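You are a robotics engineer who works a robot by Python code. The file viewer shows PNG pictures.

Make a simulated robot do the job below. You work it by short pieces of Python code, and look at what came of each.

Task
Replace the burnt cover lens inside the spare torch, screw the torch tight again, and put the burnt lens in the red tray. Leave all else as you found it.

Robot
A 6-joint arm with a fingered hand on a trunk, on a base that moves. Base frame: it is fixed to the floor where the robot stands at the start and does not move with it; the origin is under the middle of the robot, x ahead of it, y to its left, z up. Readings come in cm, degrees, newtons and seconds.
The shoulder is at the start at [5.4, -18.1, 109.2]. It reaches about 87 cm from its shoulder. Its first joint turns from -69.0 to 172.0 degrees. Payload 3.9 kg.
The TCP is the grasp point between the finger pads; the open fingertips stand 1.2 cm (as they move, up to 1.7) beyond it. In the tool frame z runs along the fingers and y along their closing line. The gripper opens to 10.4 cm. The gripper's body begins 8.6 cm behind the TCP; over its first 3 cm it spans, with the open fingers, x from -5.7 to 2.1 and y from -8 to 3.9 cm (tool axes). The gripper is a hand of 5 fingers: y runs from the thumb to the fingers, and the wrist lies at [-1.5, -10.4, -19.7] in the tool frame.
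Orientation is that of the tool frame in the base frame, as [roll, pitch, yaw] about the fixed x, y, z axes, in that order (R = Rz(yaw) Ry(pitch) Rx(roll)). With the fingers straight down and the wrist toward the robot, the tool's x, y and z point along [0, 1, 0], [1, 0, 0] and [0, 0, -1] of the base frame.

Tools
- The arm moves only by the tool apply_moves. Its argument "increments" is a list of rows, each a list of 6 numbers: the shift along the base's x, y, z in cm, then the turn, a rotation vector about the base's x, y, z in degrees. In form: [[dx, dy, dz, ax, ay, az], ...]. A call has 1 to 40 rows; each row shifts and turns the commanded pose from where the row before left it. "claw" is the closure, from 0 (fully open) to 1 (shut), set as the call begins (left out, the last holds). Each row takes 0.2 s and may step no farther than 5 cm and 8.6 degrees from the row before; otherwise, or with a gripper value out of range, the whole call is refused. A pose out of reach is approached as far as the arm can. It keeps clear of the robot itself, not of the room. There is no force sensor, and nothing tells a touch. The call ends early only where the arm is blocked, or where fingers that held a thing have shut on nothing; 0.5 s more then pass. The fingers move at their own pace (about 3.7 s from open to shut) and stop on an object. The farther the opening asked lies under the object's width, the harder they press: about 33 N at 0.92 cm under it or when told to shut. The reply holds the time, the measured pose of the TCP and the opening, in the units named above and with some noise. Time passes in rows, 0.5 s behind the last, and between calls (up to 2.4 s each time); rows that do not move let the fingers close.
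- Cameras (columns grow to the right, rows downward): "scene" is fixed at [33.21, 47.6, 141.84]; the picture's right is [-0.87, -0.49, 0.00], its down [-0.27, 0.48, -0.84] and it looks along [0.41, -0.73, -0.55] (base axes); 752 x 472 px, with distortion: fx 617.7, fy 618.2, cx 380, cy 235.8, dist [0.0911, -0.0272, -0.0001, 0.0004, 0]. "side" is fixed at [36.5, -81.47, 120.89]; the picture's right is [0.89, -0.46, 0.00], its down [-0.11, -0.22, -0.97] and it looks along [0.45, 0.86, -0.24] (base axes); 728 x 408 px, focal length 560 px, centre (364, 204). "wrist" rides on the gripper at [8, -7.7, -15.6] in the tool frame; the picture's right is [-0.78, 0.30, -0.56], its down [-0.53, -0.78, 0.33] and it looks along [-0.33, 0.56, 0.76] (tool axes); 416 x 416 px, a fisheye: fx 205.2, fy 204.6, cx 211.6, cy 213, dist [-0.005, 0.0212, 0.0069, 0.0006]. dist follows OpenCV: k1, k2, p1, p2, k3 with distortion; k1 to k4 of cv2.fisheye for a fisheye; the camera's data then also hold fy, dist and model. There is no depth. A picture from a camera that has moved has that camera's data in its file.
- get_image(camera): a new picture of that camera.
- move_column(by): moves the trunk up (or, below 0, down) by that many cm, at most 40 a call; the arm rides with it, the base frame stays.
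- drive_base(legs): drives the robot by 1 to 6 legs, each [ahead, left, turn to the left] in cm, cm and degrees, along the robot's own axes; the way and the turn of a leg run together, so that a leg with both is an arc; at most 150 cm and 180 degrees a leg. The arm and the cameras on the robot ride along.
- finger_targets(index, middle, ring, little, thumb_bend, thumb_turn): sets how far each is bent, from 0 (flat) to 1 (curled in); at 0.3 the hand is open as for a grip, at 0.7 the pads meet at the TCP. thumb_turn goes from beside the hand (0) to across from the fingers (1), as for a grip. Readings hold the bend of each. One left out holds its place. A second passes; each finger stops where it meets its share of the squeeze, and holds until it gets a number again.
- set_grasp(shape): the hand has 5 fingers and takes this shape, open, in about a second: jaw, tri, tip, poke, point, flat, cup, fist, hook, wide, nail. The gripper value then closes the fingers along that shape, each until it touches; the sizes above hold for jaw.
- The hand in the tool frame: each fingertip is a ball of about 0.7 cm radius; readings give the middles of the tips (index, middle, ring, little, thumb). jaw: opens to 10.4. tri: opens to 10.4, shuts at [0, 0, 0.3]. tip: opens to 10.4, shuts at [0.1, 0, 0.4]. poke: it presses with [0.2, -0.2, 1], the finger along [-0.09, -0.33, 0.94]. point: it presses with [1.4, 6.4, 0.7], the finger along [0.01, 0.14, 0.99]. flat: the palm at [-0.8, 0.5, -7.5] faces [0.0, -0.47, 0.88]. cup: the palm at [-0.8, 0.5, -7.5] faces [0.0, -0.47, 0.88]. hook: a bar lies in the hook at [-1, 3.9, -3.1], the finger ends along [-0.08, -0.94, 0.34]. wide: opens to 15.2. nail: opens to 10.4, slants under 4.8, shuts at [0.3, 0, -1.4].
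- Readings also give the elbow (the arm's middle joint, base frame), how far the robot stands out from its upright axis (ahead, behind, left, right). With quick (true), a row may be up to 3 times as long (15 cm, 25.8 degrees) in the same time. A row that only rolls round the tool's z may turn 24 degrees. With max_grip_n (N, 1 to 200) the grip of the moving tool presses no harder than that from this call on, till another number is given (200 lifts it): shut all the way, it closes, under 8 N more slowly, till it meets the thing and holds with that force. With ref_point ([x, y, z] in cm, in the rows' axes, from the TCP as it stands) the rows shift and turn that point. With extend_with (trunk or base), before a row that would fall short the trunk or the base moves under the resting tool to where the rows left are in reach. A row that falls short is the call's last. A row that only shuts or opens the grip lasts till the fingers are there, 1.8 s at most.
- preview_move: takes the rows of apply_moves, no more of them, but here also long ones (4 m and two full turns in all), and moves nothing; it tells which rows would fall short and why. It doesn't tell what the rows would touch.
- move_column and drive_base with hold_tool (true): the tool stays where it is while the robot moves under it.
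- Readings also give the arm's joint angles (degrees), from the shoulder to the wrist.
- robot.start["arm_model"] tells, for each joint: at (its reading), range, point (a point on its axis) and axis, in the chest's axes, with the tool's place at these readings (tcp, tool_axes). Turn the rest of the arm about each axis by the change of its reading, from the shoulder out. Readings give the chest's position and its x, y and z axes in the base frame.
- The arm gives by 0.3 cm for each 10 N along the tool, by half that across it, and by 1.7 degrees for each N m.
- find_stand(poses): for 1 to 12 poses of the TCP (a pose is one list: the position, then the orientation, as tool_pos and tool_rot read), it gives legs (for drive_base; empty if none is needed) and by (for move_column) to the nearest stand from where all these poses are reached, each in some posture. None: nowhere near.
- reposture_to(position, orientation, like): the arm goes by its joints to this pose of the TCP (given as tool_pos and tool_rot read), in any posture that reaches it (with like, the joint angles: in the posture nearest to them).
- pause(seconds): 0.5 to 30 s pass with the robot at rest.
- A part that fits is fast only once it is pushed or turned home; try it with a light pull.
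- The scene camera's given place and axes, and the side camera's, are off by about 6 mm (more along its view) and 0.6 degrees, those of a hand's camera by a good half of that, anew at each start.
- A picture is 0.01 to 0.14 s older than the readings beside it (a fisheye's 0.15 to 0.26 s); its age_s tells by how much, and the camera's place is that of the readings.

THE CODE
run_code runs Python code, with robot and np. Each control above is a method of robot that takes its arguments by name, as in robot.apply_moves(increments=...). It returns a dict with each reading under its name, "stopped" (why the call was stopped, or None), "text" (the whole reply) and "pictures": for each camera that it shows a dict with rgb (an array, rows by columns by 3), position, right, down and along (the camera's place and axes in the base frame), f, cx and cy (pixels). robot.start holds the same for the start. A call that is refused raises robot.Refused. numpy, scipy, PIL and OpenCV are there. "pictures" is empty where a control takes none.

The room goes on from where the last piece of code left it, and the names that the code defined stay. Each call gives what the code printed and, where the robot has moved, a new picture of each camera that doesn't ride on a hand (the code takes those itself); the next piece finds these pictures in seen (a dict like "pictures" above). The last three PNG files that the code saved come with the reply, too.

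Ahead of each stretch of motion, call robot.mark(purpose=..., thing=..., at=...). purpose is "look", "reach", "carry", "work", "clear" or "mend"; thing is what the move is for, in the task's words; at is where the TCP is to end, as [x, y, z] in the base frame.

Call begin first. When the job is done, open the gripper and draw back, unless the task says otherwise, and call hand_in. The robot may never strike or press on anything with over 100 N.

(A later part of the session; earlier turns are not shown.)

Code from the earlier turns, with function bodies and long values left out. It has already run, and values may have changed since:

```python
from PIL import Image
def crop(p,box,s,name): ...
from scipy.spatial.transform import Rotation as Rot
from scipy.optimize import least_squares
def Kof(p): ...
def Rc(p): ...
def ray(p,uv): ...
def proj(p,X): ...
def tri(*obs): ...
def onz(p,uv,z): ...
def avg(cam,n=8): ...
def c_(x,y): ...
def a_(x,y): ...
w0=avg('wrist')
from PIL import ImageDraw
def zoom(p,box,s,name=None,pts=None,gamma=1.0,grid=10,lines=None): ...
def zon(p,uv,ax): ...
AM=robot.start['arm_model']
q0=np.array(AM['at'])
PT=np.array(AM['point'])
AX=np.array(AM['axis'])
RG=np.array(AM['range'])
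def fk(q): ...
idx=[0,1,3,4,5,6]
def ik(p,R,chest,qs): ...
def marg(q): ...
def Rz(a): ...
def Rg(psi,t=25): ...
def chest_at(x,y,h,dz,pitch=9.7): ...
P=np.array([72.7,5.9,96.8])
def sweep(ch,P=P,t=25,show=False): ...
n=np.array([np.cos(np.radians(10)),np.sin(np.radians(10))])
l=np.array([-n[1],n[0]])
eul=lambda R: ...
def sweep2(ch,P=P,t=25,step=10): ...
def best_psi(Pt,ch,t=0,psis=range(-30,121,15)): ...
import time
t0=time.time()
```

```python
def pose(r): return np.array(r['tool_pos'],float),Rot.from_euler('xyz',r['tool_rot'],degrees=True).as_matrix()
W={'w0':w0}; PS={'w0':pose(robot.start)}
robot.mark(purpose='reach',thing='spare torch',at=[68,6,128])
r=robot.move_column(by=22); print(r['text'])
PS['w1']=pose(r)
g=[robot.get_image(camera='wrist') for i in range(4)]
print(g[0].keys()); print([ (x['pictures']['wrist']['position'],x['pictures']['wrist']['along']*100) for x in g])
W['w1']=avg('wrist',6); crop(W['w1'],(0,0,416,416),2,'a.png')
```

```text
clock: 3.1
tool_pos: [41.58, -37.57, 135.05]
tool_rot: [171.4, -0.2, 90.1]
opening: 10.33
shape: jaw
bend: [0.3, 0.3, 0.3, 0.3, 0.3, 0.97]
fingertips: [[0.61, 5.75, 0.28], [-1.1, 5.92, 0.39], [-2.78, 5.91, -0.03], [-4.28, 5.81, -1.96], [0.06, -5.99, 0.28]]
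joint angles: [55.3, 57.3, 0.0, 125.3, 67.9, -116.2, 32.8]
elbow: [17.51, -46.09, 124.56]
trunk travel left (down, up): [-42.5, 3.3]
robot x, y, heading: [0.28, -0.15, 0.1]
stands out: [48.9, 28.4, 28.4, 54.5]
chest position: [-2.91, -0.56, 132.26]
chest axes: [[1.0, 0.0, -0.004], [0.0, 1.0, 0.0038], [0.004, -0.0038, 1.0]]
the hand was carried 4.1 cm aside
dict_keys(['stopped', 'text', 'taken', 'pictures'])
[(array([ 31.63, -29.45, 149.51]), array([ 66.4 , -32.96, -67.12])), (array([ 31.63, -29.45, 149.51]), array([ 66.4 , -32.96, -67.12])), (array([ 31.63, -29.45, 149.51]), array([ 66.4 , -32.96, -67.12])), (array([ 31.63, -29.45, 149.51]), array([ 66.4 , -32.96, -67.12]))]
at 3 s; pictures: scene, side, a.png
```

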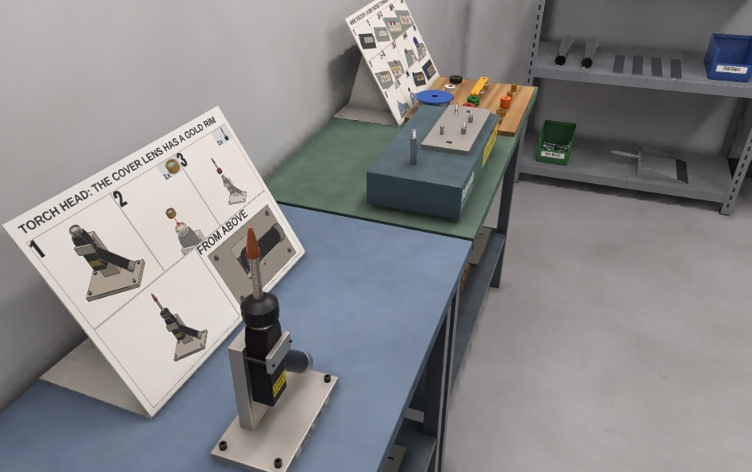

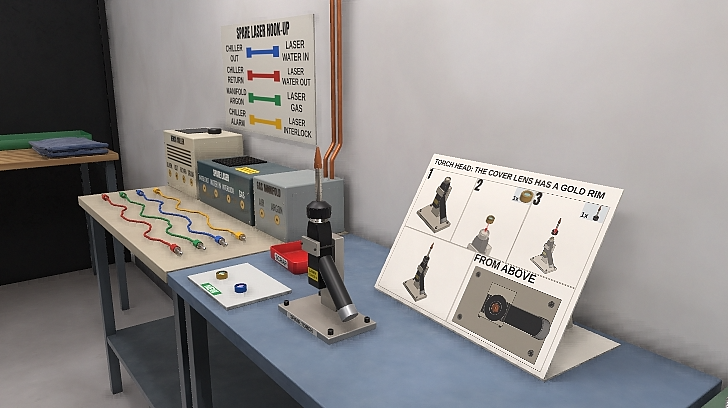

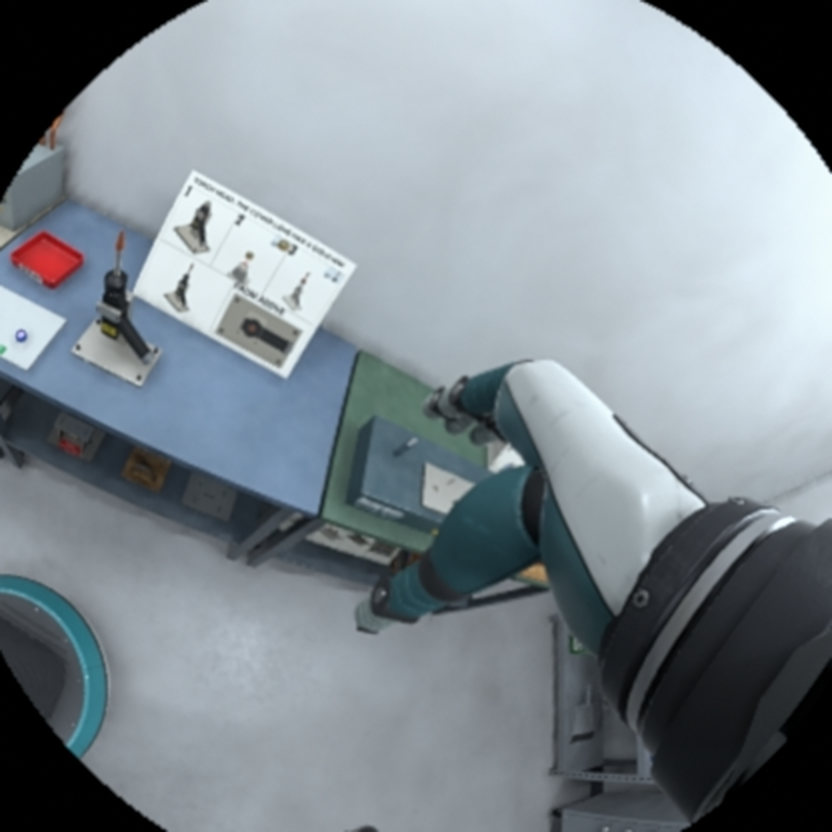

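```python
sc0=avg('scene');sd0=avg('side')
def chest_at(x,y,h): return np.array([x,y,132.26])+Rz(h)@np.array([-3.19,-.4,0]),Rz(h)
P=np.array([72.7,5.9,96.8])
for back,left,h in[(50,34,10),(50,38,10),(48,38,10),(48,42,10),(50,42,10),(48,34,20),(50,34,20),(50,30,25),(48,30,30),(48,38,15),(52,28,25)]:
    b=P[:2]-back*n+left*l;ch=chest_at(b[0],b[1],h)
    o=sweep2(ch);ok=[a for a in sorted(o) if o[a][1]<.05 and marg(o[a][0])>2 and o[a][0][3]>20]
    print(back,left,h,b,ok[0],ok[-1],len(ok),'j2max',max(o[a][0][1] for a in ok).round(),'\n    lens',best_psi([61.3,33,78],ch,psis=(0,30,45,60,75)),'tray',best_psi([80,35,79],ch,psis=(0,30,60)),'nut',best_psi([66,-12,77.5],ch,25,psis=(-90,-60,-30,0,30)),best_psi([62,10,77.5],ch,25,psis=(-30,0,30,60)))
print(tri((sd0,(295,261)),(W['w1'],(23.5,131))))
zoom(sd0,(160,225,400,350),5,'a.png')
```

```text
50 34 10 [17.56 30.7 ] -130 70 21 j2max 39.0 
    lens [(45, 4, -19), (60, 8, -15), (75, 11, -12)] tray [(0, 7, -16), (30, 11, -12)] nut [(-90, 44, 21), (-60, 52, 29), (-30, 57, 39), (0, 57, 44)] [(-30, 31, 8), (0, 44, 21), (30, 50, 27), (60, 29, 24)]
50 38 10 [16.86 34.64] -130 60 20 j2max 44.0 
    lens [(30, 6, -17), (45, 11, -12), (60, 14, -9), (75, 17, -6)] tray [(0, 10, -13), (30, 14, -9)] nut [(-90, 48, 25), (-60, 56, 33), (0, 36, 45)] [(-30, 38, 15), (0, 50, 27), (30, 53, 32), (60, 28, 27)]
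48 38 10 [18.83 34.99] -120 70 20 j2max 48.0 
    lens [(30, 5, -18), (45, 10, -13), (60, 14, -9), (75, 17, -6)] tray [(0, 9, -14), (30, 14, -9), (60, 19, -4)] nut [(-90, 49, 26), (-60, 55, 34), (-30, 56, 44)] [(-30, 39, 16), (0, 48, 29), (30, 55, 33), (60, 29, 29)]
48 42 10 [18.14 38.93] -130 60 20 j2max 53.0 
    lens [(0, 4, -19), (30, 12, -11), (45, 17, -6), (60, 21, -2), (75, 23, 0)] tray [(0, 13, -10), (30, 18, -5), (60, 23, 0)] nut [(-90, 52, 30), (-60, 58, 37), (-30, 61, 46)] [(-30, 45, 22), (0, 52, 34), (30, 54, 37), (60, 27, 31)]
50 42 10 [16.17 38.58] -130 50 19 j2max 48.0 
    lens [(0, 5, -18), (30, 13, -10), (45, 17, -6), (60, 21, -2), (75, 23, 0)] tray [(0, 13, -10), (30, 18, -5)] nut [(-90, 51, 28), (-60, 59, 36), (-30, 57, 44)] [(-30, 44, 21), (0, 55, 33), (30, 52, 35), (60, 27, 29)]
48 34 20 [19.53 31.05] -110 80 17 j2max 77.0 
    lens [(30, 7, -16), (45, 12, -11), (60, 16, -7), (75, 20, -3)] tray [(0, 13, -10), (30, 18, -5), (60, 24, 1)] nut [(-90, 37, 31), (-60, 38, 41), (-30, 35, 48), (0, 46, 58)] [(-30, 39, 17), (0, 39, 32), (60, 41, 38)]
50 34 20 [17.56 30.7 ] -110 80 20 j2max 69.0 
    lens [(30, 8, -15), (45, 13, -10), (60, 17, -6), (75, 21, -2)] tray [(0, 14, -9), (30, 19, -4), (60, 24, 1)] nut [(-90, 39, 30), (-60, 42, 39), (-30, 39, 47), (0, 51, 56)] [(-30, 40, 17), (0, 43, 31), (30, 53, 40), (60, 39, 36)]
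Traceback (most recent call last):
  File "code9", line 8, in <module>
    print(back,left,h,b,ok[0],ok[-1],len(ok),'j2max',max(o[a][0][1] for a in ok).round(),'\n    lens',best_psi([61.3,33,78],ch,psis=(0,30,45,60,75)),'tray',best_psi([80,35,79],ch,psis=(0,30,60)),'nut',best_psi([66,-12,77.5],ch,25,psis=(-90,-60,-30,0,30)),best_psi([62,10,77.5],ch,25,psis=(-30,0,30,60)))
                        ~~^^^
IndexError: list index out of range
at 3 s; pictures: none, as the robot has not moved
```

```python
robot.mark(purpose='reach',thing='spare torch',at=[66,7,135])
r=robot.drive_base(legs=[[20.3,34,12]]); print(r['text'])
PS['w2']=pose(r)
W['w2']=avg('wrist',6); crop(W['w2'],(0,0,416,416),2.4,'a.png')
```

```text
clock: 6.3
tool_pos: [65.46, 6.73, 135.18]
tool_rot: [171.2, -0.1, 101.6]
opening: 10.33
shape: jaw
bend: [0.3, 0.3, 0.3, 0.3, 0.3, 0.97]
fingertips: [[0.61, 5.75, 0.28], [-1.1, 5.92, 0.39], [-2.78, 5.91, -0.03], [-4.28, 5.81, -1.96], [0.06, -5.99, 0.28]]
joint angles: [55.4, 57.5, 0.0, 125.2, 68.0, -115.9, 32.8]
elbow: [43.52, -6.71, 124.47]
trunk travel left (down, up): [-42.5, 3.2]
robot x, y, heading: [17.12, 35.04, 11.7]
stands out: [48.9, 30.6, 28.4, 54.5]
chest position: [14.49, 34.14, 132.18]
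chest axes: [[0.9796, 0.2009, -0.0038], [-0.2008, 0.9796, 0.0036], [0.0045, -0.0028, 1.0]]
at 6 s; pictures: scene, side, a.png
```

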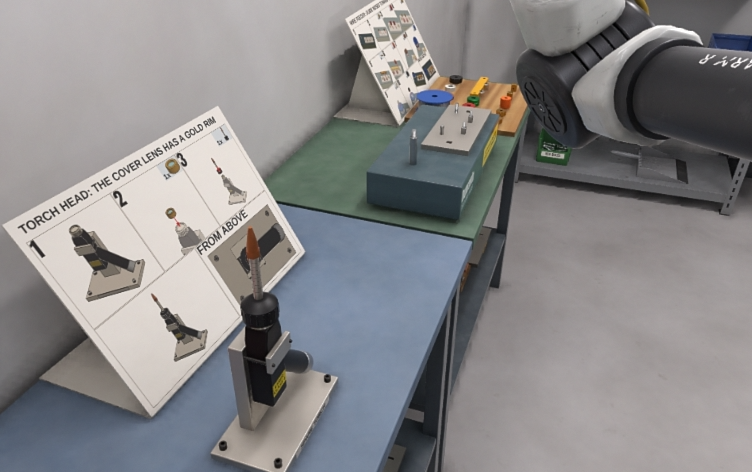

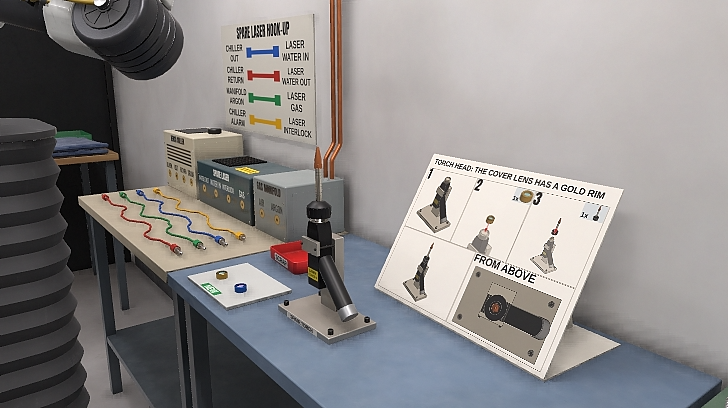

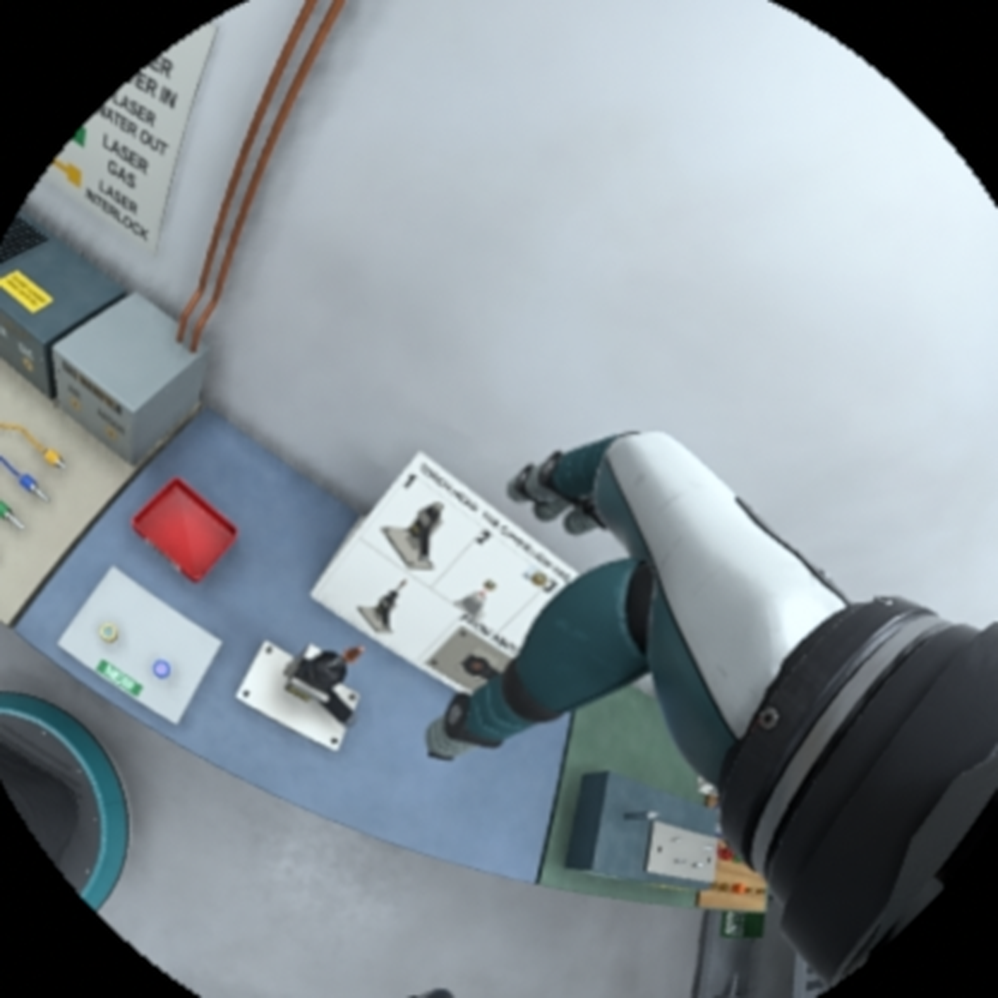

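```python
from scipy.spatial.transform import Slerp
cur=r; cmd=list(pose(r))
def rows_to(wps,start=None,v=3.5,w=8.0):
    p,R=start if start is not None else cmd; rows=[]
    for p1,R1 in wps:
        p1=np.array(p1,float); rv=Rot.from_matrix(R1@R.T).as_rotvec(degrees=True)
        k=max(1,int(np.ceil(max(np.linalg.norm(p1-p)/v,np.linalg.norm(rv)/w)-1e-6)))
        rows+=[[float(x) for x in np.r_[(p1-p)/k,rv/k]]]*k; p,R=p1,R1
    return rows
def show(r):
    p,R=pose(r)
    print('t',r['clock'],'stopped',r['stopped'],'pos',p,'err',p-cmd[0],'roterr',Rot.from_matrix(R@cmd[1].T).as_rotvec(degrees=True),'open',r['opening'],'\n q',r['joint angles'],'chest',r['chest position'],'\n tips',r['fingertips'],r['bend'])
    ex=[x for x in r['text'].split('\n') if x.split(':')[0] not in r]
    if ex: print(' >>',ex)
def run(rows,**k):
    global cur
    cur=robot.apply_moves(increments=rows,**k)
    for x in rows:
        cmd[0]=cmd[0]+np.array(x[:3]); cmd[1]=Rot.from_rotvec(x[3:],degrees=True).as_matrix()@cmd[1]
    show(cur); return cur
def go(wps,v=3.5,w=8.0,**k): return run(rows_to(wps,v=v,w=w),**k)
def prev(wps,v=10,w=20): print(robot.preview_move(increments=rows_to(wps,v=v,w=w))['text'])
def snap(name,fixed=True):
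    PS[name]=pose(cur); RD[name]=cur; W[name]=avg('wrist',5)
    if fixed: SC[name]=avg('scene',5); SD[name]=avg('side',5)
RD={};SC={};SD={}
P=np.array([72.7,5.9,96.9])
Ra=Rg(-120)
wp1=(np.array([66,8,119.]),Rg(-55,15)); wp2=(P-9*Ra[:,2],Ra)
prev([wp1,wp2,(P,Ra)]+[(P,Rg(a)) for a in range(-100,81,10)])
```

```text
would fall short: row 2, 3, 4, 5, 6, 7, 8, 9, 10, 11, 28 (row 2: joint 5 at its end (1 is at the shoulder); short by 2.7 cm and 11.0 degrees; the last pose is in reach with the trunk moved by -5.0 cm; with extend_with the robot looks for a place from which the rows are in reach)
fingertips at the last pose, as now bent (base frame): [[72.9, 12.0, 97.1], [74.4, 11.9, 96.3], [76.1, 11.6, 96.0], [78.2, 11.0, 97.0], [71.5, 0.4, 97.0]]
at 6 s; pictures: scene, side
```

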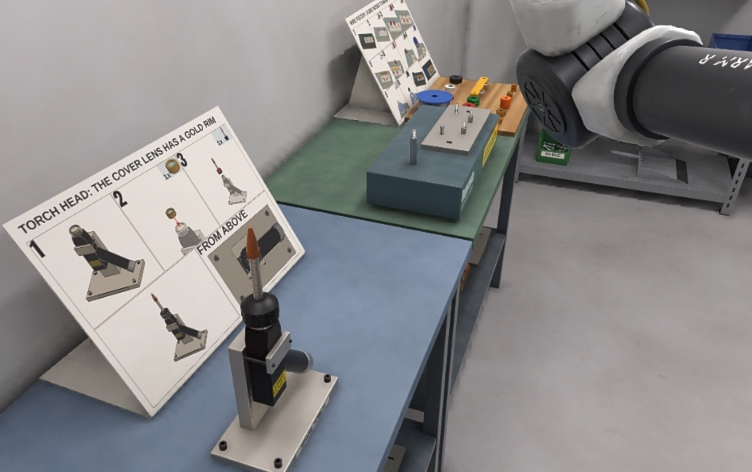

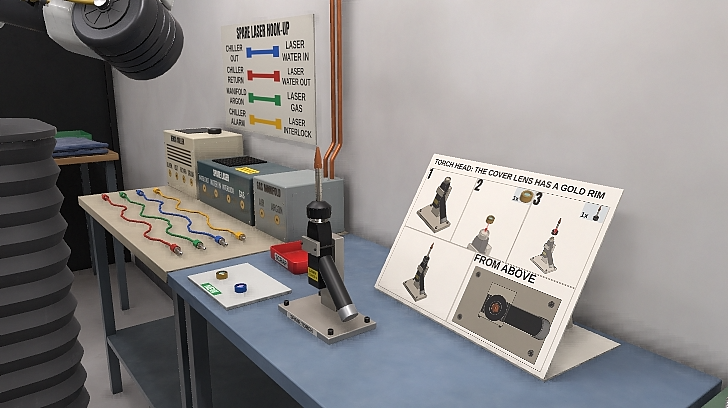

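```python
def chest_now(): return np.array(cur['chest position']),np.array(cur['chest axes']).T
def sim(wps,v=3.5,w=8,every=1):
    p,R=cmd[0].copy(),cmd[1].copy();q=np.array(cur['joint angles']);ch=chest_now()
    rows=rows_to(wps,v=v,w=w)
    for i,x in enumerate(rows):
        p=p+x[:3];R=Rot.from_rotvec(x[3:],degrees=True).as_matrix()@R
        q,e=ik(p,R,ch,q)
        if i%every==0 or i==len(rows)-1 or e>.05: print(i+1,p,q.round(),round(e,2),'marg',round(marg(q),1))
wp1=(np.array([63,2,114.]),Rg(-25,32)); wp2=(np.array([64,6,104.]),Rg(-80,29)); wp3=(P-4*Ra[:,2]-2*Rz(-120)[:,1],Rg(-113,26))
sim([wp1,wp2,wp3,(P,Ra)])
prev([wp1,wp2,wp3,(P,Ra)]+[(P,Rg(a)) for a in range(-100,61,20)]+[(P,Rg(65))])
```

```text
1 [ 65.11   6.05 132.15] [ 34.  87.   0. 128.  80. -83.  45.] 0.4 marg 16.0
2 [ 64.76   5.38 129.13] [ 30.  86.   0. 128.  78. -84.  51.] 2.06 marg 16.0
3 [ 64.41   4.7  126.1 ] [ 26.  85.   0. 128.  75. -84.  58.] 3.62 marg 16.0
4 [ 64.05   4.03 123.08] [ 21.  84.   0. 128.  71. -84.  64.] 5.06 marg 16.0
5 [ 63.7    3.35 120.05] [ 16.  82.   0. 128.  67. -83.  71.] 6.35 marg 15.9
6 [ 63.35   2.68 117.03] [ 10.  81.   0. 128.  61. -82.  79.] 7.46 marg 15.6
7 [ 63.   2. 114.] [  3.  79.   0. 129.  54. -80.  88.] 8.36 marg 14.8
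8 [ 63.14   2.57 112.57] [ -4.  70.   0. 136.  33. -87.  99.] 6.99 marg 7.7
9 [ 63.29   3.14 111.14] [ -9.  66.   0. 139.  23. -88. 107.] 5.22 marg 5.4
10 [ 63.43   3.71 109.71] [-13.  65.   0. 139.  18. -89. 114.] 3.29 marg 4.8
11 [ 63.57   4.29 108.29] [-16.  64.   0. 139.  15. -89. 120.] 1.29 marg 4.7
12 [ 63.71   4.86 106.86] [ -7.  42.   0. 137.   3. -99. 105.] 0.0 marg 7.2
13 [ 63.86   5.43 105.43] [   1.   24.    0.  132.  -13. -104.   93.] 0.0 marg 11.3
14 [ 64.   6. 104.] [   4.   14.    0.  126.  -26. -104.   91.] 0.0 marg 11.0
15 [ 65.1    6.35 103.31] [   8.    9.    0.  120.  -33. -105.   93.] 0.0 marg 10.4
16 [ 66.2    6.7  102.61] [  12.    6.    0.  114.  -38. -106.   96.] 0.0 marg 9.4
17 [ 67.3    7.05 101.92] [  16.    3.    0.  107.  -43. -107.  101.] 0.0 marg 8.0
18 [ 68.4    7.4  101.22] [  20.    2.    0.  100.  -45. -109.  107.] 0.0 marg 6.1
19 [ 69.5    7.75 100.53] [  23.    1.    0.   92.  -47. -111.  113.] 0.0 marg 4.0
20 [71.1   6.82 98.71] [  26.    3.    0.   85.  -44. -110.  119.] 0.0 marg 4.9
21 [72.7  5.9 96.9] [  29.    4.    0.   77.  -42. -109.  125.] 0.0 marg 6.2
would fall short: row 1, 2, 3, 4, 5, 6, 7, 8, 9, 10, 11, 12, 13, 14, 15, 16, 17, 18, 19 (row 1: the arm can't take that pose from this posture; short by 4.7 cm and 10.0 degrees; another posture of the arm reaches the last pose; with extend_with the robot looks for a place from which the rows are in reach)
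fingertips at the last pose, as now bent (base frame): [[74.4, 11.7, 97.2], [75.8, 11.2, 96.4], [77.4, 10.5, 96.0], [79.2, 9.4, 97.1], [70.0, 0.9, 97.0]]
at 6 s; pictures: scene, side
```

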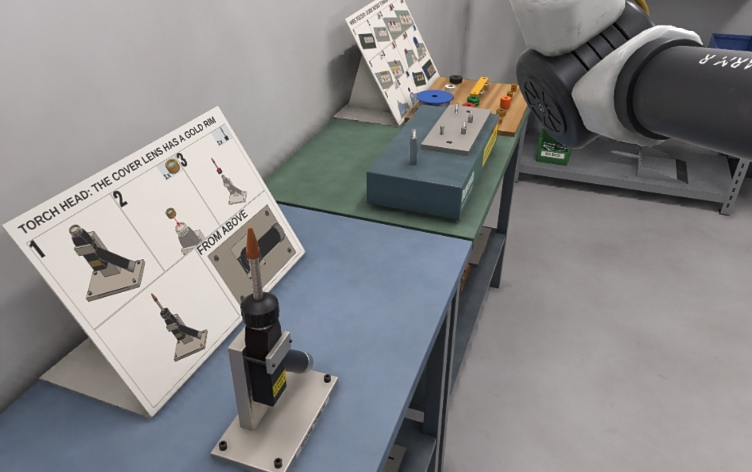

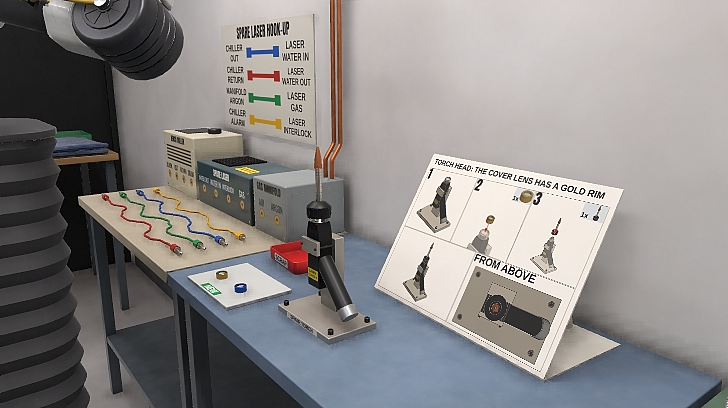

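```python
ch=chest_now();qn=np.array(cur['joint angles'])
def fkw(q,ch=None):
    ch=ch or chest_now();a,b,_=fk(q);return ch[1]@a+ch[0],Rot.from_matrix(ch[1]@b).as_matrix()
print(fkw(qn)[0],cmd[0],eul(fkw(qn)[1]))
pre=(P-4*Ra[:,2]-3*Rz(-120)[:,1],Rg(-113,26))
qe,e=ik(*pre,ch,[23,1,0,92,-47,-111,113]);print(qe,e)
path=[]
for s in np.linspace(0,1,13)[1:]:
    q=qn+(qe-qn)*s; q[5]+=22*np.sin(np.pi*s)
    p,R=fkw(q);path.append((p,R))
    tipl=R.T@(np.array([72.7,5.9,107.2])-p)
    print(round(s,2),p,eul(R),q.round(),'tip in tool',tipl)
prev(path+[(P,Ra)]+[(P,Rg(a)) for a in range(-100,61,20)]+[(P,Rg(65))])
```

```text
[ 65.19   7.17 135.46] [ 65.46   6.73 135.18] [171.09  -0.12 101.72]
[  22.37    0.16    0.     94.01  -48.06 -111.42  112.88] 1.8823889780634556e-14
0.08 [ 69.2    8.41 135.04] [166.28  -9.78  94.26] [  53.   53.    0.  123.   58. -110.   39.] tip in tool [-7.45 -3.19 26.98]
0.17 [ 72.9    9.12 134.29] [163.29 -19.14  86.99] [  50.   48.    0.  120.   49. -104.   46.] tip in tool [-11.92  -7.08  23.49]
0.25 [ 76.14   9.32 132.99] [162.21 -27.63  79.2 ] [ 47.  43.   0. 117.  39. -99.  53.] tip in tool [-15.51  -9.02  19.15]
0.33 [ 78.78   9.14 130.98] [163.26 -34.74  70.21] [ 44.  38.   0. 115.  29. -95.  59.] tip in tool [-17.75  -9.22  14.6 ]
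0.42 [ 80.73   8.72 128.2 ] [166.57 -40.    59.48] [ 42.  34.   0. 112.  20. -93.  66.] tip in tool [-18.48  -8.1   10.31]
0.5 [ 81.86   8.19 124.68] [171.79 -42.96  46.97] [ 39.  29.   0. 110.  10. -92.  73.] tip in tool [-17.71  -6.14   6.58]
0.58 [ 82.09   7.67 120.55] [177.81 -43.36  33.37] [ 36.  24.   0. 107.   0. -92.  80.] tip in tool [-15.57  -3.83   3.51]
0.67 [ 81.31   7.24 116.03] [-176.97  -41.36   19.88] [ 33.  19.   0. 104.  -9. -94.  86.] tip in tool [-12.26  -1.61   1.06]
0.75 [ 79.48   7.   111.44] [-173.86  -37.61    7.4 ] [ 31.  14.   0. 102. -19. -97.  93.] tip in tool [-8.03  0.13 -0.85]
0.83 [ 76.64   7.03 107.12] [-173.43  -33.09   -3.82] [  28.   10.    0.   99.  -29. -101.  100.] tip in tool [-3.19  1.14 -2.32]
0.92 [ 72.94   7.43 103.39] [-175.61  -28.89  -13.92] [  25.    5.    0.   97.  -38. -106.  106.] tip in tool [ 1.96  1.28 -3.38]
1.0 [ 68.63   8.25 100.53] [180. -26. -23.] [  22.    0.    0.   94.  -48. -111.  113.] tip in tool [ 7.12  0.57 -3.95]
every row is in reach
fingertips at the last pose, as now bent (base frame): [[74.4, 11.8, 97.2], [75.8, 11.2, 96.4], [77.4, 10.5, 96.0], [79.2, 9.4, 97.1], [70.0, 0.9, 97.0]]
at 6 s; pictures: scene, side
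```

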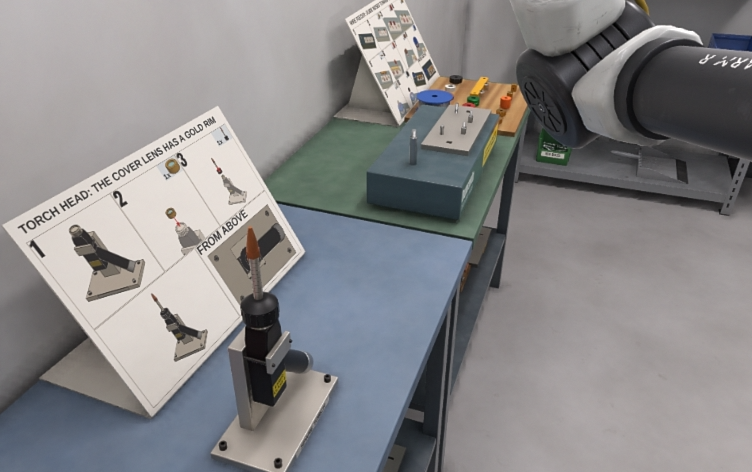

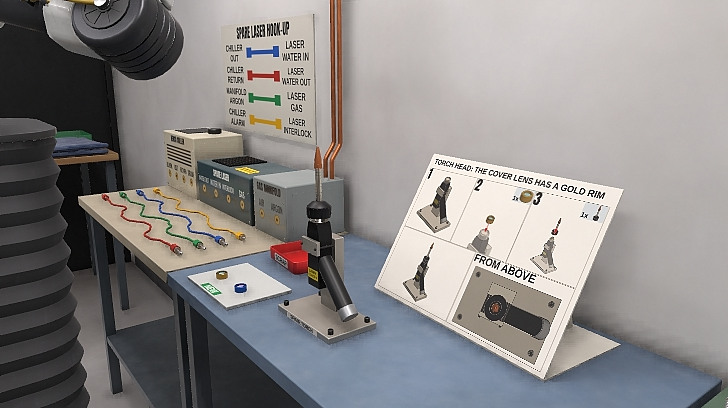

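```python
def handdist(p,R,X):
    L=(np.atleast_2d(X)-p)@R; lo=np.array([-5.8,-8,-13]);hi=np.array([2.4,7.4,1.7])
    return np.min(np.linalg.norm(np.maximum(0,np.maximum(lo-L,L-hi)),axis=1))
noz=np.array([[72.7,5.9,z] for z in np.arange(95,108,1.)])
pre=(P-4*Ra[:,2]-4*Rz(-120)[:,1],Rg(-110,26))
qe,e=ik(*pre,ch,[23,1,0,92,-47,-111,113]);print(qe,e)
ss=np.linspace(0,1,15)
def qpath(x):
    Q=qn+(qe-qn)*ss[:,None];Q[:,idx]+=np.sin(np.pi*ss)[:,None]*x[:6]+np.sin(2*np.pi*ss)[:,None]*x[6:];return Q
def cost(x):
    Q=qpath(x);F=[fkw(q,ch) for q in Q];res=[]
    for i in range(1,len(F)):
        res+=list(F[i][0]-F[i-1][0])+list(.15*Rot.from_matrix(F[i][1]@F[i-1][1].T).as_rotvec(degrees=True))+list(.1*(Q[i]-Q[i-1]))
        res+=[2*max(0,4-marg(Q[i])),3*max(0,4-handdist(*F[i],noz))]
    return res
s=least_squares(cost,np.r_[-10,0,10,0,15,0,np.zeros(6)]);path=[]
for q in qpath(s.x)[1:]:
    p,R=fkw(q);path.append((p,R));print(p,eul(R),q.round(),round(handdist(p,R,noz),1))
prev(path+[(P,Ra)],v=4,w=8)
```

```text
[  20.15   -0.8     0.     97.52  -48.73 -110.2   109.86] 4.8134119419605935e-14
[ 66.22   6.97 132.52] [170.54  -2.22  93.64] [  47.   60.    0.  128.   62. -111.   40.] 24.4
[ 66.99   7.03 129.73] [169.4   -3.94  87.01] [  39.   61.    0.  131.   55. -107.   47.] 21.6
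[ 67.56   7.4  127.1 ] [167.72  -5.94  81.68] [  32.   60.    0.  134.   48. -104.   53.] 18.9
[ 67.92   7.95 124.64] [165.78  -8.78  76.94] [  26.   57.    0.  136.   39. -102.   58.] 16.3
[ 68.04   8.41 122.35] [164.1  -12.73  71.74] [  21.   52.    0.  138.   29. -102.   62.] 13.9
[ 67.88   8.53 120.12] [163.48 -17.66  64.94] [  17.   45.    0.  139.   18. -102.   66.] 11.7
[ 67.44   8.28 117.75] [164.84 -22.85  55.7 ] [  14.   37.    0.  138.    7. -104.   69.] 9.7
[ 66.75   7.88 115.07] [168.67 -27.08  43.83] [  13.   28.    0.  137.   -4. -106.   72.] 7.7
[ 66.     7.68 112.14] [174.22 -29.23  30.23] [  13.   20.    0.  133.  -15. -108.   76.] 5.6
[ 65.45   7.82 109.21] [179.58 -29.06  16.7 ] [  13.   13.    0.  129.  -24. -110.   80.] 4.0
[ 65.37   8.19 106.54] [-177.    -27.51    4.72] [  14.    7.    0.  122.  -32. -111.   86.] 4.1
[ 65.83   8.54 104.23] [-176.11  -25.94   -5.25] [  16.    3.    0.  115.  -39. -111.   93.] 4.1
[ 66.72   8.69 102.25] [-177.35  -25.33  -13.41] [  18.    1.    0.  106.  -44. -111.  101.] 3.6
[ 67.77   8.75 100.53] [180. -26. -20.] [  20.   -1.    0.   98.  -49. -110.  110.] 2.7
every row is in reach
fingertips at the last pose, as now bent (base frame): [[70.3, 0.8, 97.2], [68.9, 1.5, 96.4], [67.5, 2.3, 96.0], [65.7, 3.6, 97.1], [75.6, 11.3, 97.0]]
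at 6 s; pictures: scene, side
```

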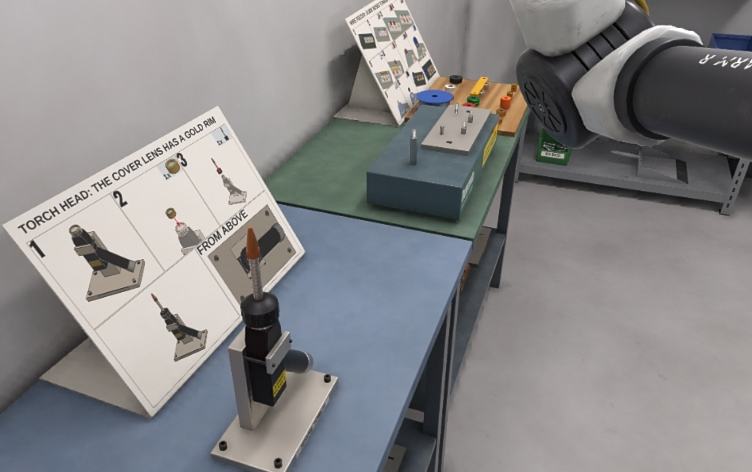

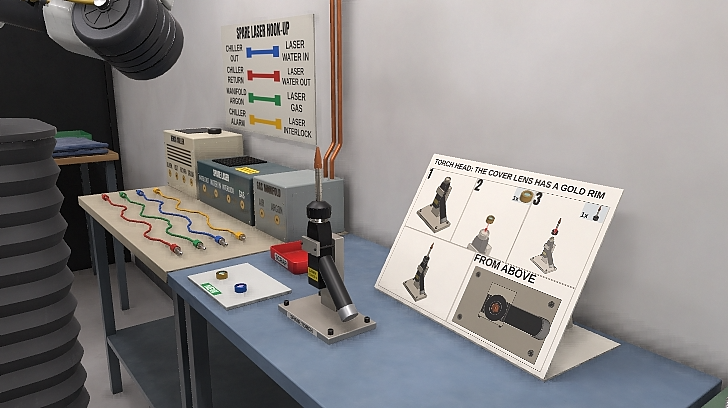

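```python
robot.mark(purpose='reach',thing='nozzle nut of the spare torch',at=[72.7,5.9,96.9])
cur=robot.set_grasp(shape='tri');show(cur)
go(path[:8],v=4,w=8.4)
snap('w3');crop(W['w3'],(0,0,416,416),2.4,'a.png')
```

```text
t 7.2 stopped None pos [ 65.45   6.74 135.18] err [-0.01  0.01  0.  ] roterr [0. 0. 0.] open 10.21 
 q [55.4, 57.5, 0.0, 125.3, 68.0, -116.0, 32.8] chest [14.5, 34.12, 132.18] 
 tips [[0.85, 5.78, 0.31], [-0.89, 5.84, 0.39], [-2.55, -0.73, -5.2], [-3.6, -0.94, -5.45], [0.06, -5.99, 0.28]] [0.31, 0.3, 0.93, 0.92, 0.3, 0.97]
t 10.8 stopped None pos [ 66.6    8.15 115.31] err [-0.15  0.27  0.24] roterr [-0.03 -0.05  0.34] open 10.2 
 q [14.1, 26.3, 0.0, 137.2, -5.9, -107.1, 69.8] chest [14.4, 34.11, 132.3] 
 tips [[0.85, 5.78, 0.31], [-0.89, 5.84, 0.39], [-2.5, -0.78, -5.49], [-3.68, -0.8, -6.21], [0.03, -6.02, 0.2]] [0.31, 0.3, 0.95, 0.96, 0.3, 0.97]
at 11 s; pictures: scene, side, a.png
```

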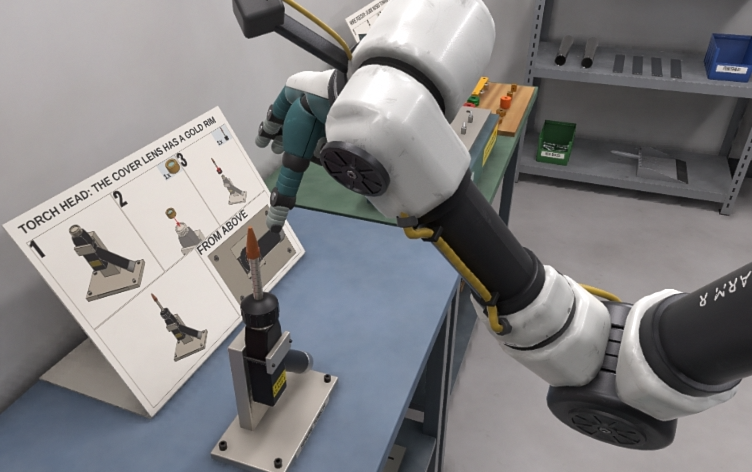

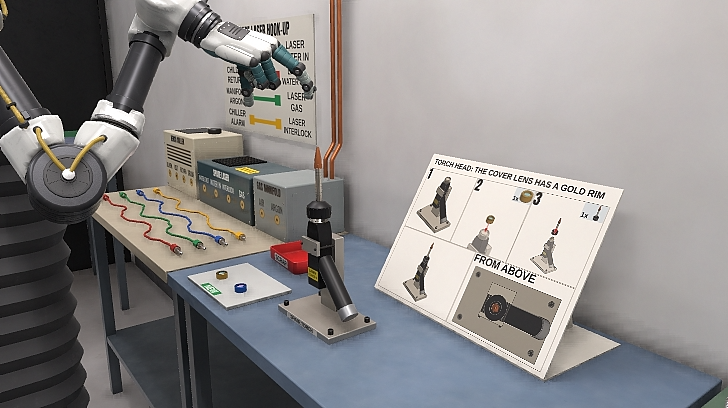

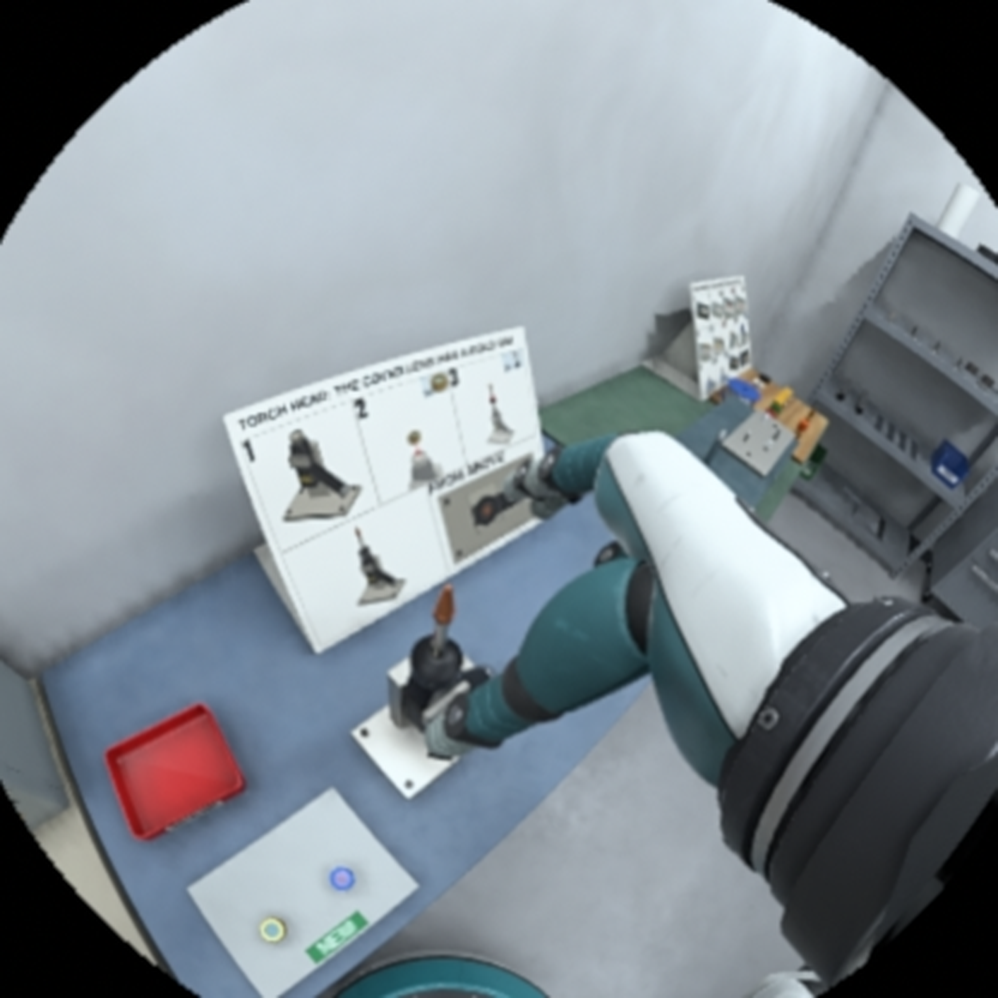

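```python
def orth(M): u,_,vt=np.linalg.svd(M);return u@vt
cs=[];Rs=[]
for k in W:
    p,R=PS[k];c=R.T@(W[k]['position']-p);M=orth(Rc(W[k]))@R;cs.append(c);Rs.append(M);print(k,c,M.ravel()*100)
CT=np.mean(cs,0);RT=orth(np.mean(Rs,0))
def toolof(w): R=orth(Rc(w)).T@RT; return w['position']-R@CT,R
w=avg('wrist',5);p,R=toolof(w);print(p,p-cmd[0],Rot.from_matrix(R@cmd[1].T).as_rotvec(degrees=True))
print(np.abs(w['rgb'].astype(int)-W['w3']['rgb']).max())
snap('w3')
print(proj(W['w3'],[72.7,5.9,107.1])*2.4)
go(path[8:11],v=4,w=8.4)
```

```text
w0 [  7.98  -7.57 -15.74] [-77.63  29.59 -55.67 -53.43 -77.74  33.19 -33.45  55.51  76.15]
w1 [  8.19  -7.67 -15.76] [-77.7   29.59 -55.57 -53.42 -77.69  33.33 -33.31  55.58  76.17]
w2 [  7.97  -7.66 -15.89] [-77.6   29.88 -55.55 -53.68 -77.53  33.28 -33.12  55.64  76.21]
w3 [  8.14  -7.54 -15.71] [-77.76  29.43 -55.56 -53.33 -77.68  33.48 -33.31  55.67  76.1 ]
[ 66.72   8.15 115.31] [-0.03  0.27  0.24] [-0.02 -0.13  0.24]
6
[[451.44 586.27]]
t 12.9 stopped None pos [ 65.37   8.7  106.84] err [0.   0.51 0.3 ] roterr [0.18 0.02 0.07] open 10.2 
 q [14.8, 5.7, 0.0, 122.9, -33.8, -111.0, 85.0] chest [14.37, 34.32, 132.3] 
 tips [[0.85, 5.78, 0.31], [-0.89, 5.84, 0.39], [-2.5, -0.78, -5.49], [-3.68, -0.8, -6.21], [0.03, -6.02, 0.2]] [0.31, 0.3, 0.95, 0.96, 0.3, 0.97]
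at 13 s; pictures: scene, side
```

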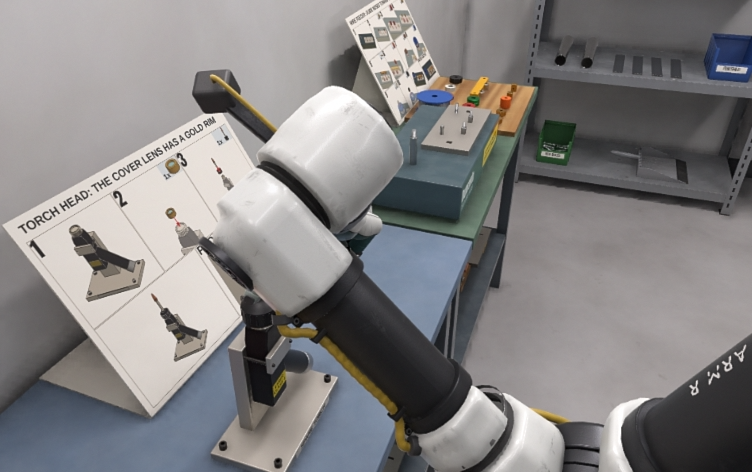

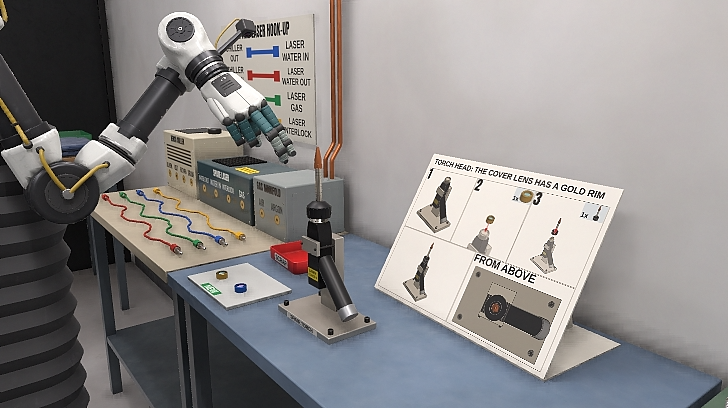

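```python
snap('w4');crop(W['w4'],(0,0,416,416),2.4,'a.png')
def now():
    w=robot.get_image(camera='wrist')['pictures']['wrist'];p,R=toolof(w);print('now',p,'err',p-cmd[0],Rot.from_matrix(R@cmd[1].T).as_rotvec(degrees=True));return p,R
p,R=now()
print(proj(W['w4'],[72.7,5.9,107.1])*2.4)
if cur['stopped'] is None and np.linalg.norm(p-cmd[0])<1: go(path[11:],v=4,w=8.4)
```

```text
now [ 65.33   8.56 106.66] err [-0.04  0.37  0.11] [ 0.18 -0.04  0.04]
[[373.3 475. ]]
t 14.4 stopped None pos [ 67.64   9.1  101.01] err [-0.13  0.35  0.48] roterr [ 0.02  0.31 -0.04] open 10.2 
 q [20.5, -1.6, 0.0, 98.4, -50.0, -110.8, 108.7] chest [14.4, 34.35, 132.16] 
 tips [[0.85, 5.78, 0.31], [-0.89, 5.84, 0.39], [-2.5, -0.78, -5.49], [-3.68, -0.8, -6.21], [0.03, -6.02, 0.2]] [0.31, 0.3, 0.95, 0.96, 0.3, 0.97]
at 14 s; pictures: scene, side, a.png
```

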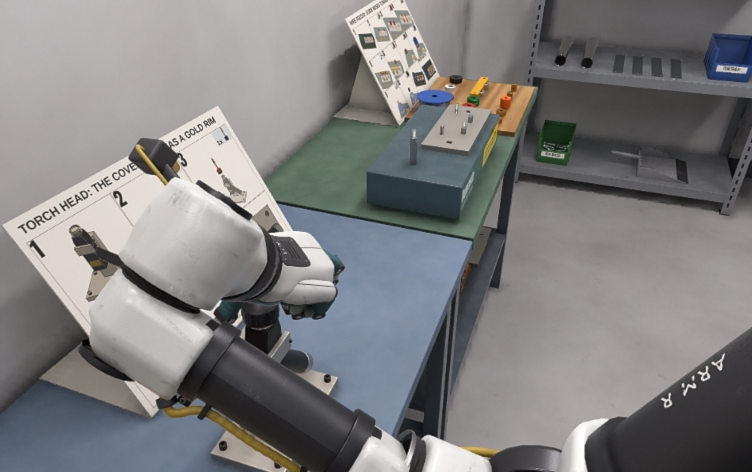

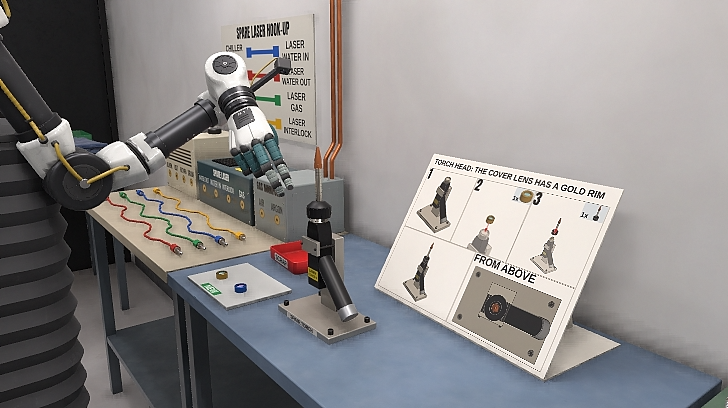

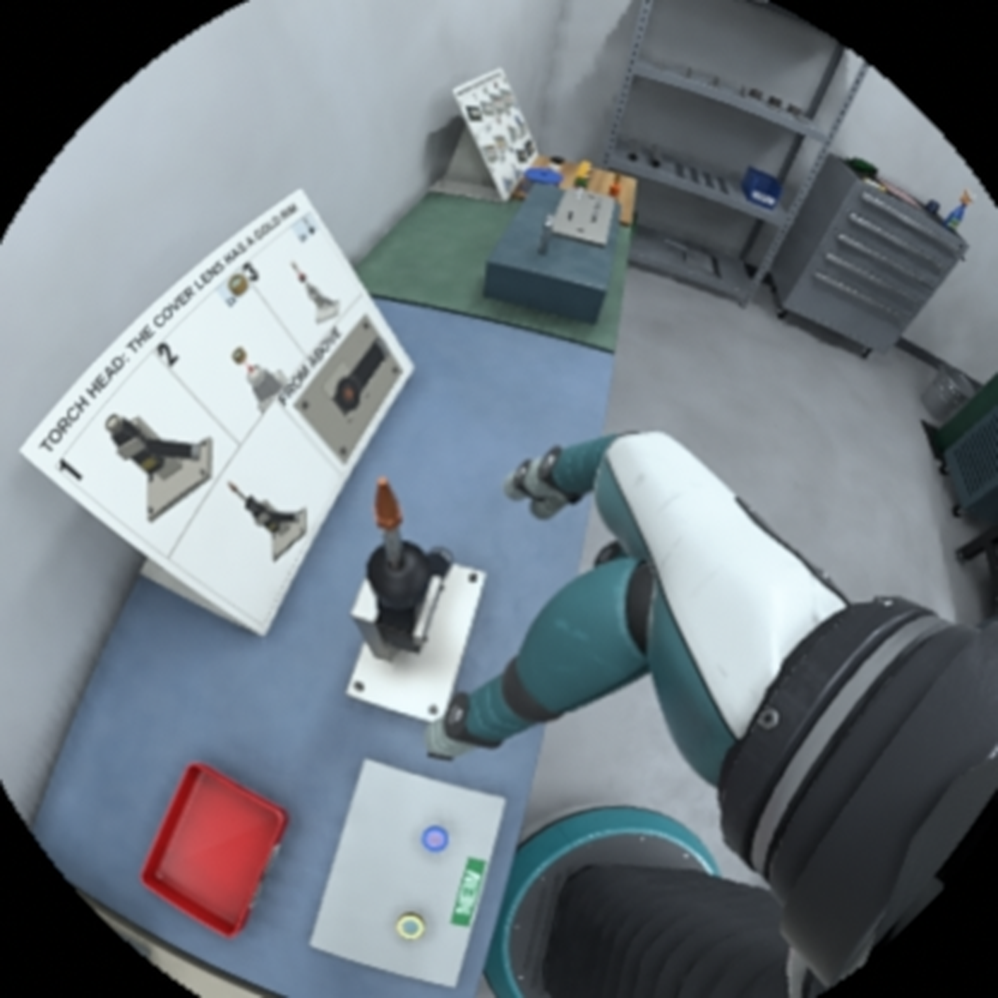

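```python
snap('w5');now()
X0={'cTL':[102.4,14.3,102.65],'cTR':[107.07,-27.53,102.62],'cBL':[87.48,12.96,76.41],'cBR':[92.58,-28.94,76.3],
'bFL':[67.94,11.34,77.5],'bFR':[70.42,-3.15,77.5],'bBL':[75.39,12.61,77.5],'bBR':[77.9,-1.9,77.5],
'pFL':[66.6,12.3,77],'pFR':[69.56,-4.47,77.03],'pBL':[76.4,14,77],'pBR':[79.4,-2.7,77],
'mFL':[54.6,36.86,76.5],'mBL':[68.4,39.39,76.5],'mBR':[72,19.73,76.5],'mFR':[58.1,17.14,76.5],
'gold':[61.1,33,77.1],'blue':[62.7,24,77.1],'tip':[72.7,5.9,107.1]}
IM=dict(W);IM['sc']=sc0;IM['sd']=sd0
def sheet(keys,names,getuv,name,h=9,s=5):
    im=Image.new('RGB',(len(keys)*(2*h*s+2)+40,len(names)*(2*h*s+2)));d=ImageDraw.Draw(im)
    for j,nm in enumerate(names):
        d.text((0,j*(2*h*s+2)+20),nm)
        for i,k in enumerate(keys):
            uv=getuv(k,nm)
            if uv is None: continue
            u,v=np.round(uv).astype(int)
            im.paste(zoom(IM[k],(u-h,v-h,u+h,v+h),s,pts=[uv],grid=0),(40+i*(2*h*s+2),j*(2*h*s+2)))
    im.save(name)
nm=list(X0)
sheet(list(IM),nm[:10],lambda k,n:proj(IM[k],X0[n])[0],'a.png',h=10,s=6)
sheet(list(IM),nm[10:],lambda k,n:proj(IM[k],X0[n])[0],'b.png',h=10,s=6)
crop(W['w5'],(0,0,416,416),2.4,'c.png');print(list(IM))
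```

```text
now [ 67.7    9.15 100.93] err [-0.07  0.4   0.4 ] [-0.02  0.21  0.15]
['w0', 'w1', 'w2', 'w3', 'w4', 'w5', 'sc', 'sd']
at 14 s; pictures: a.png, b.png, c.png
```

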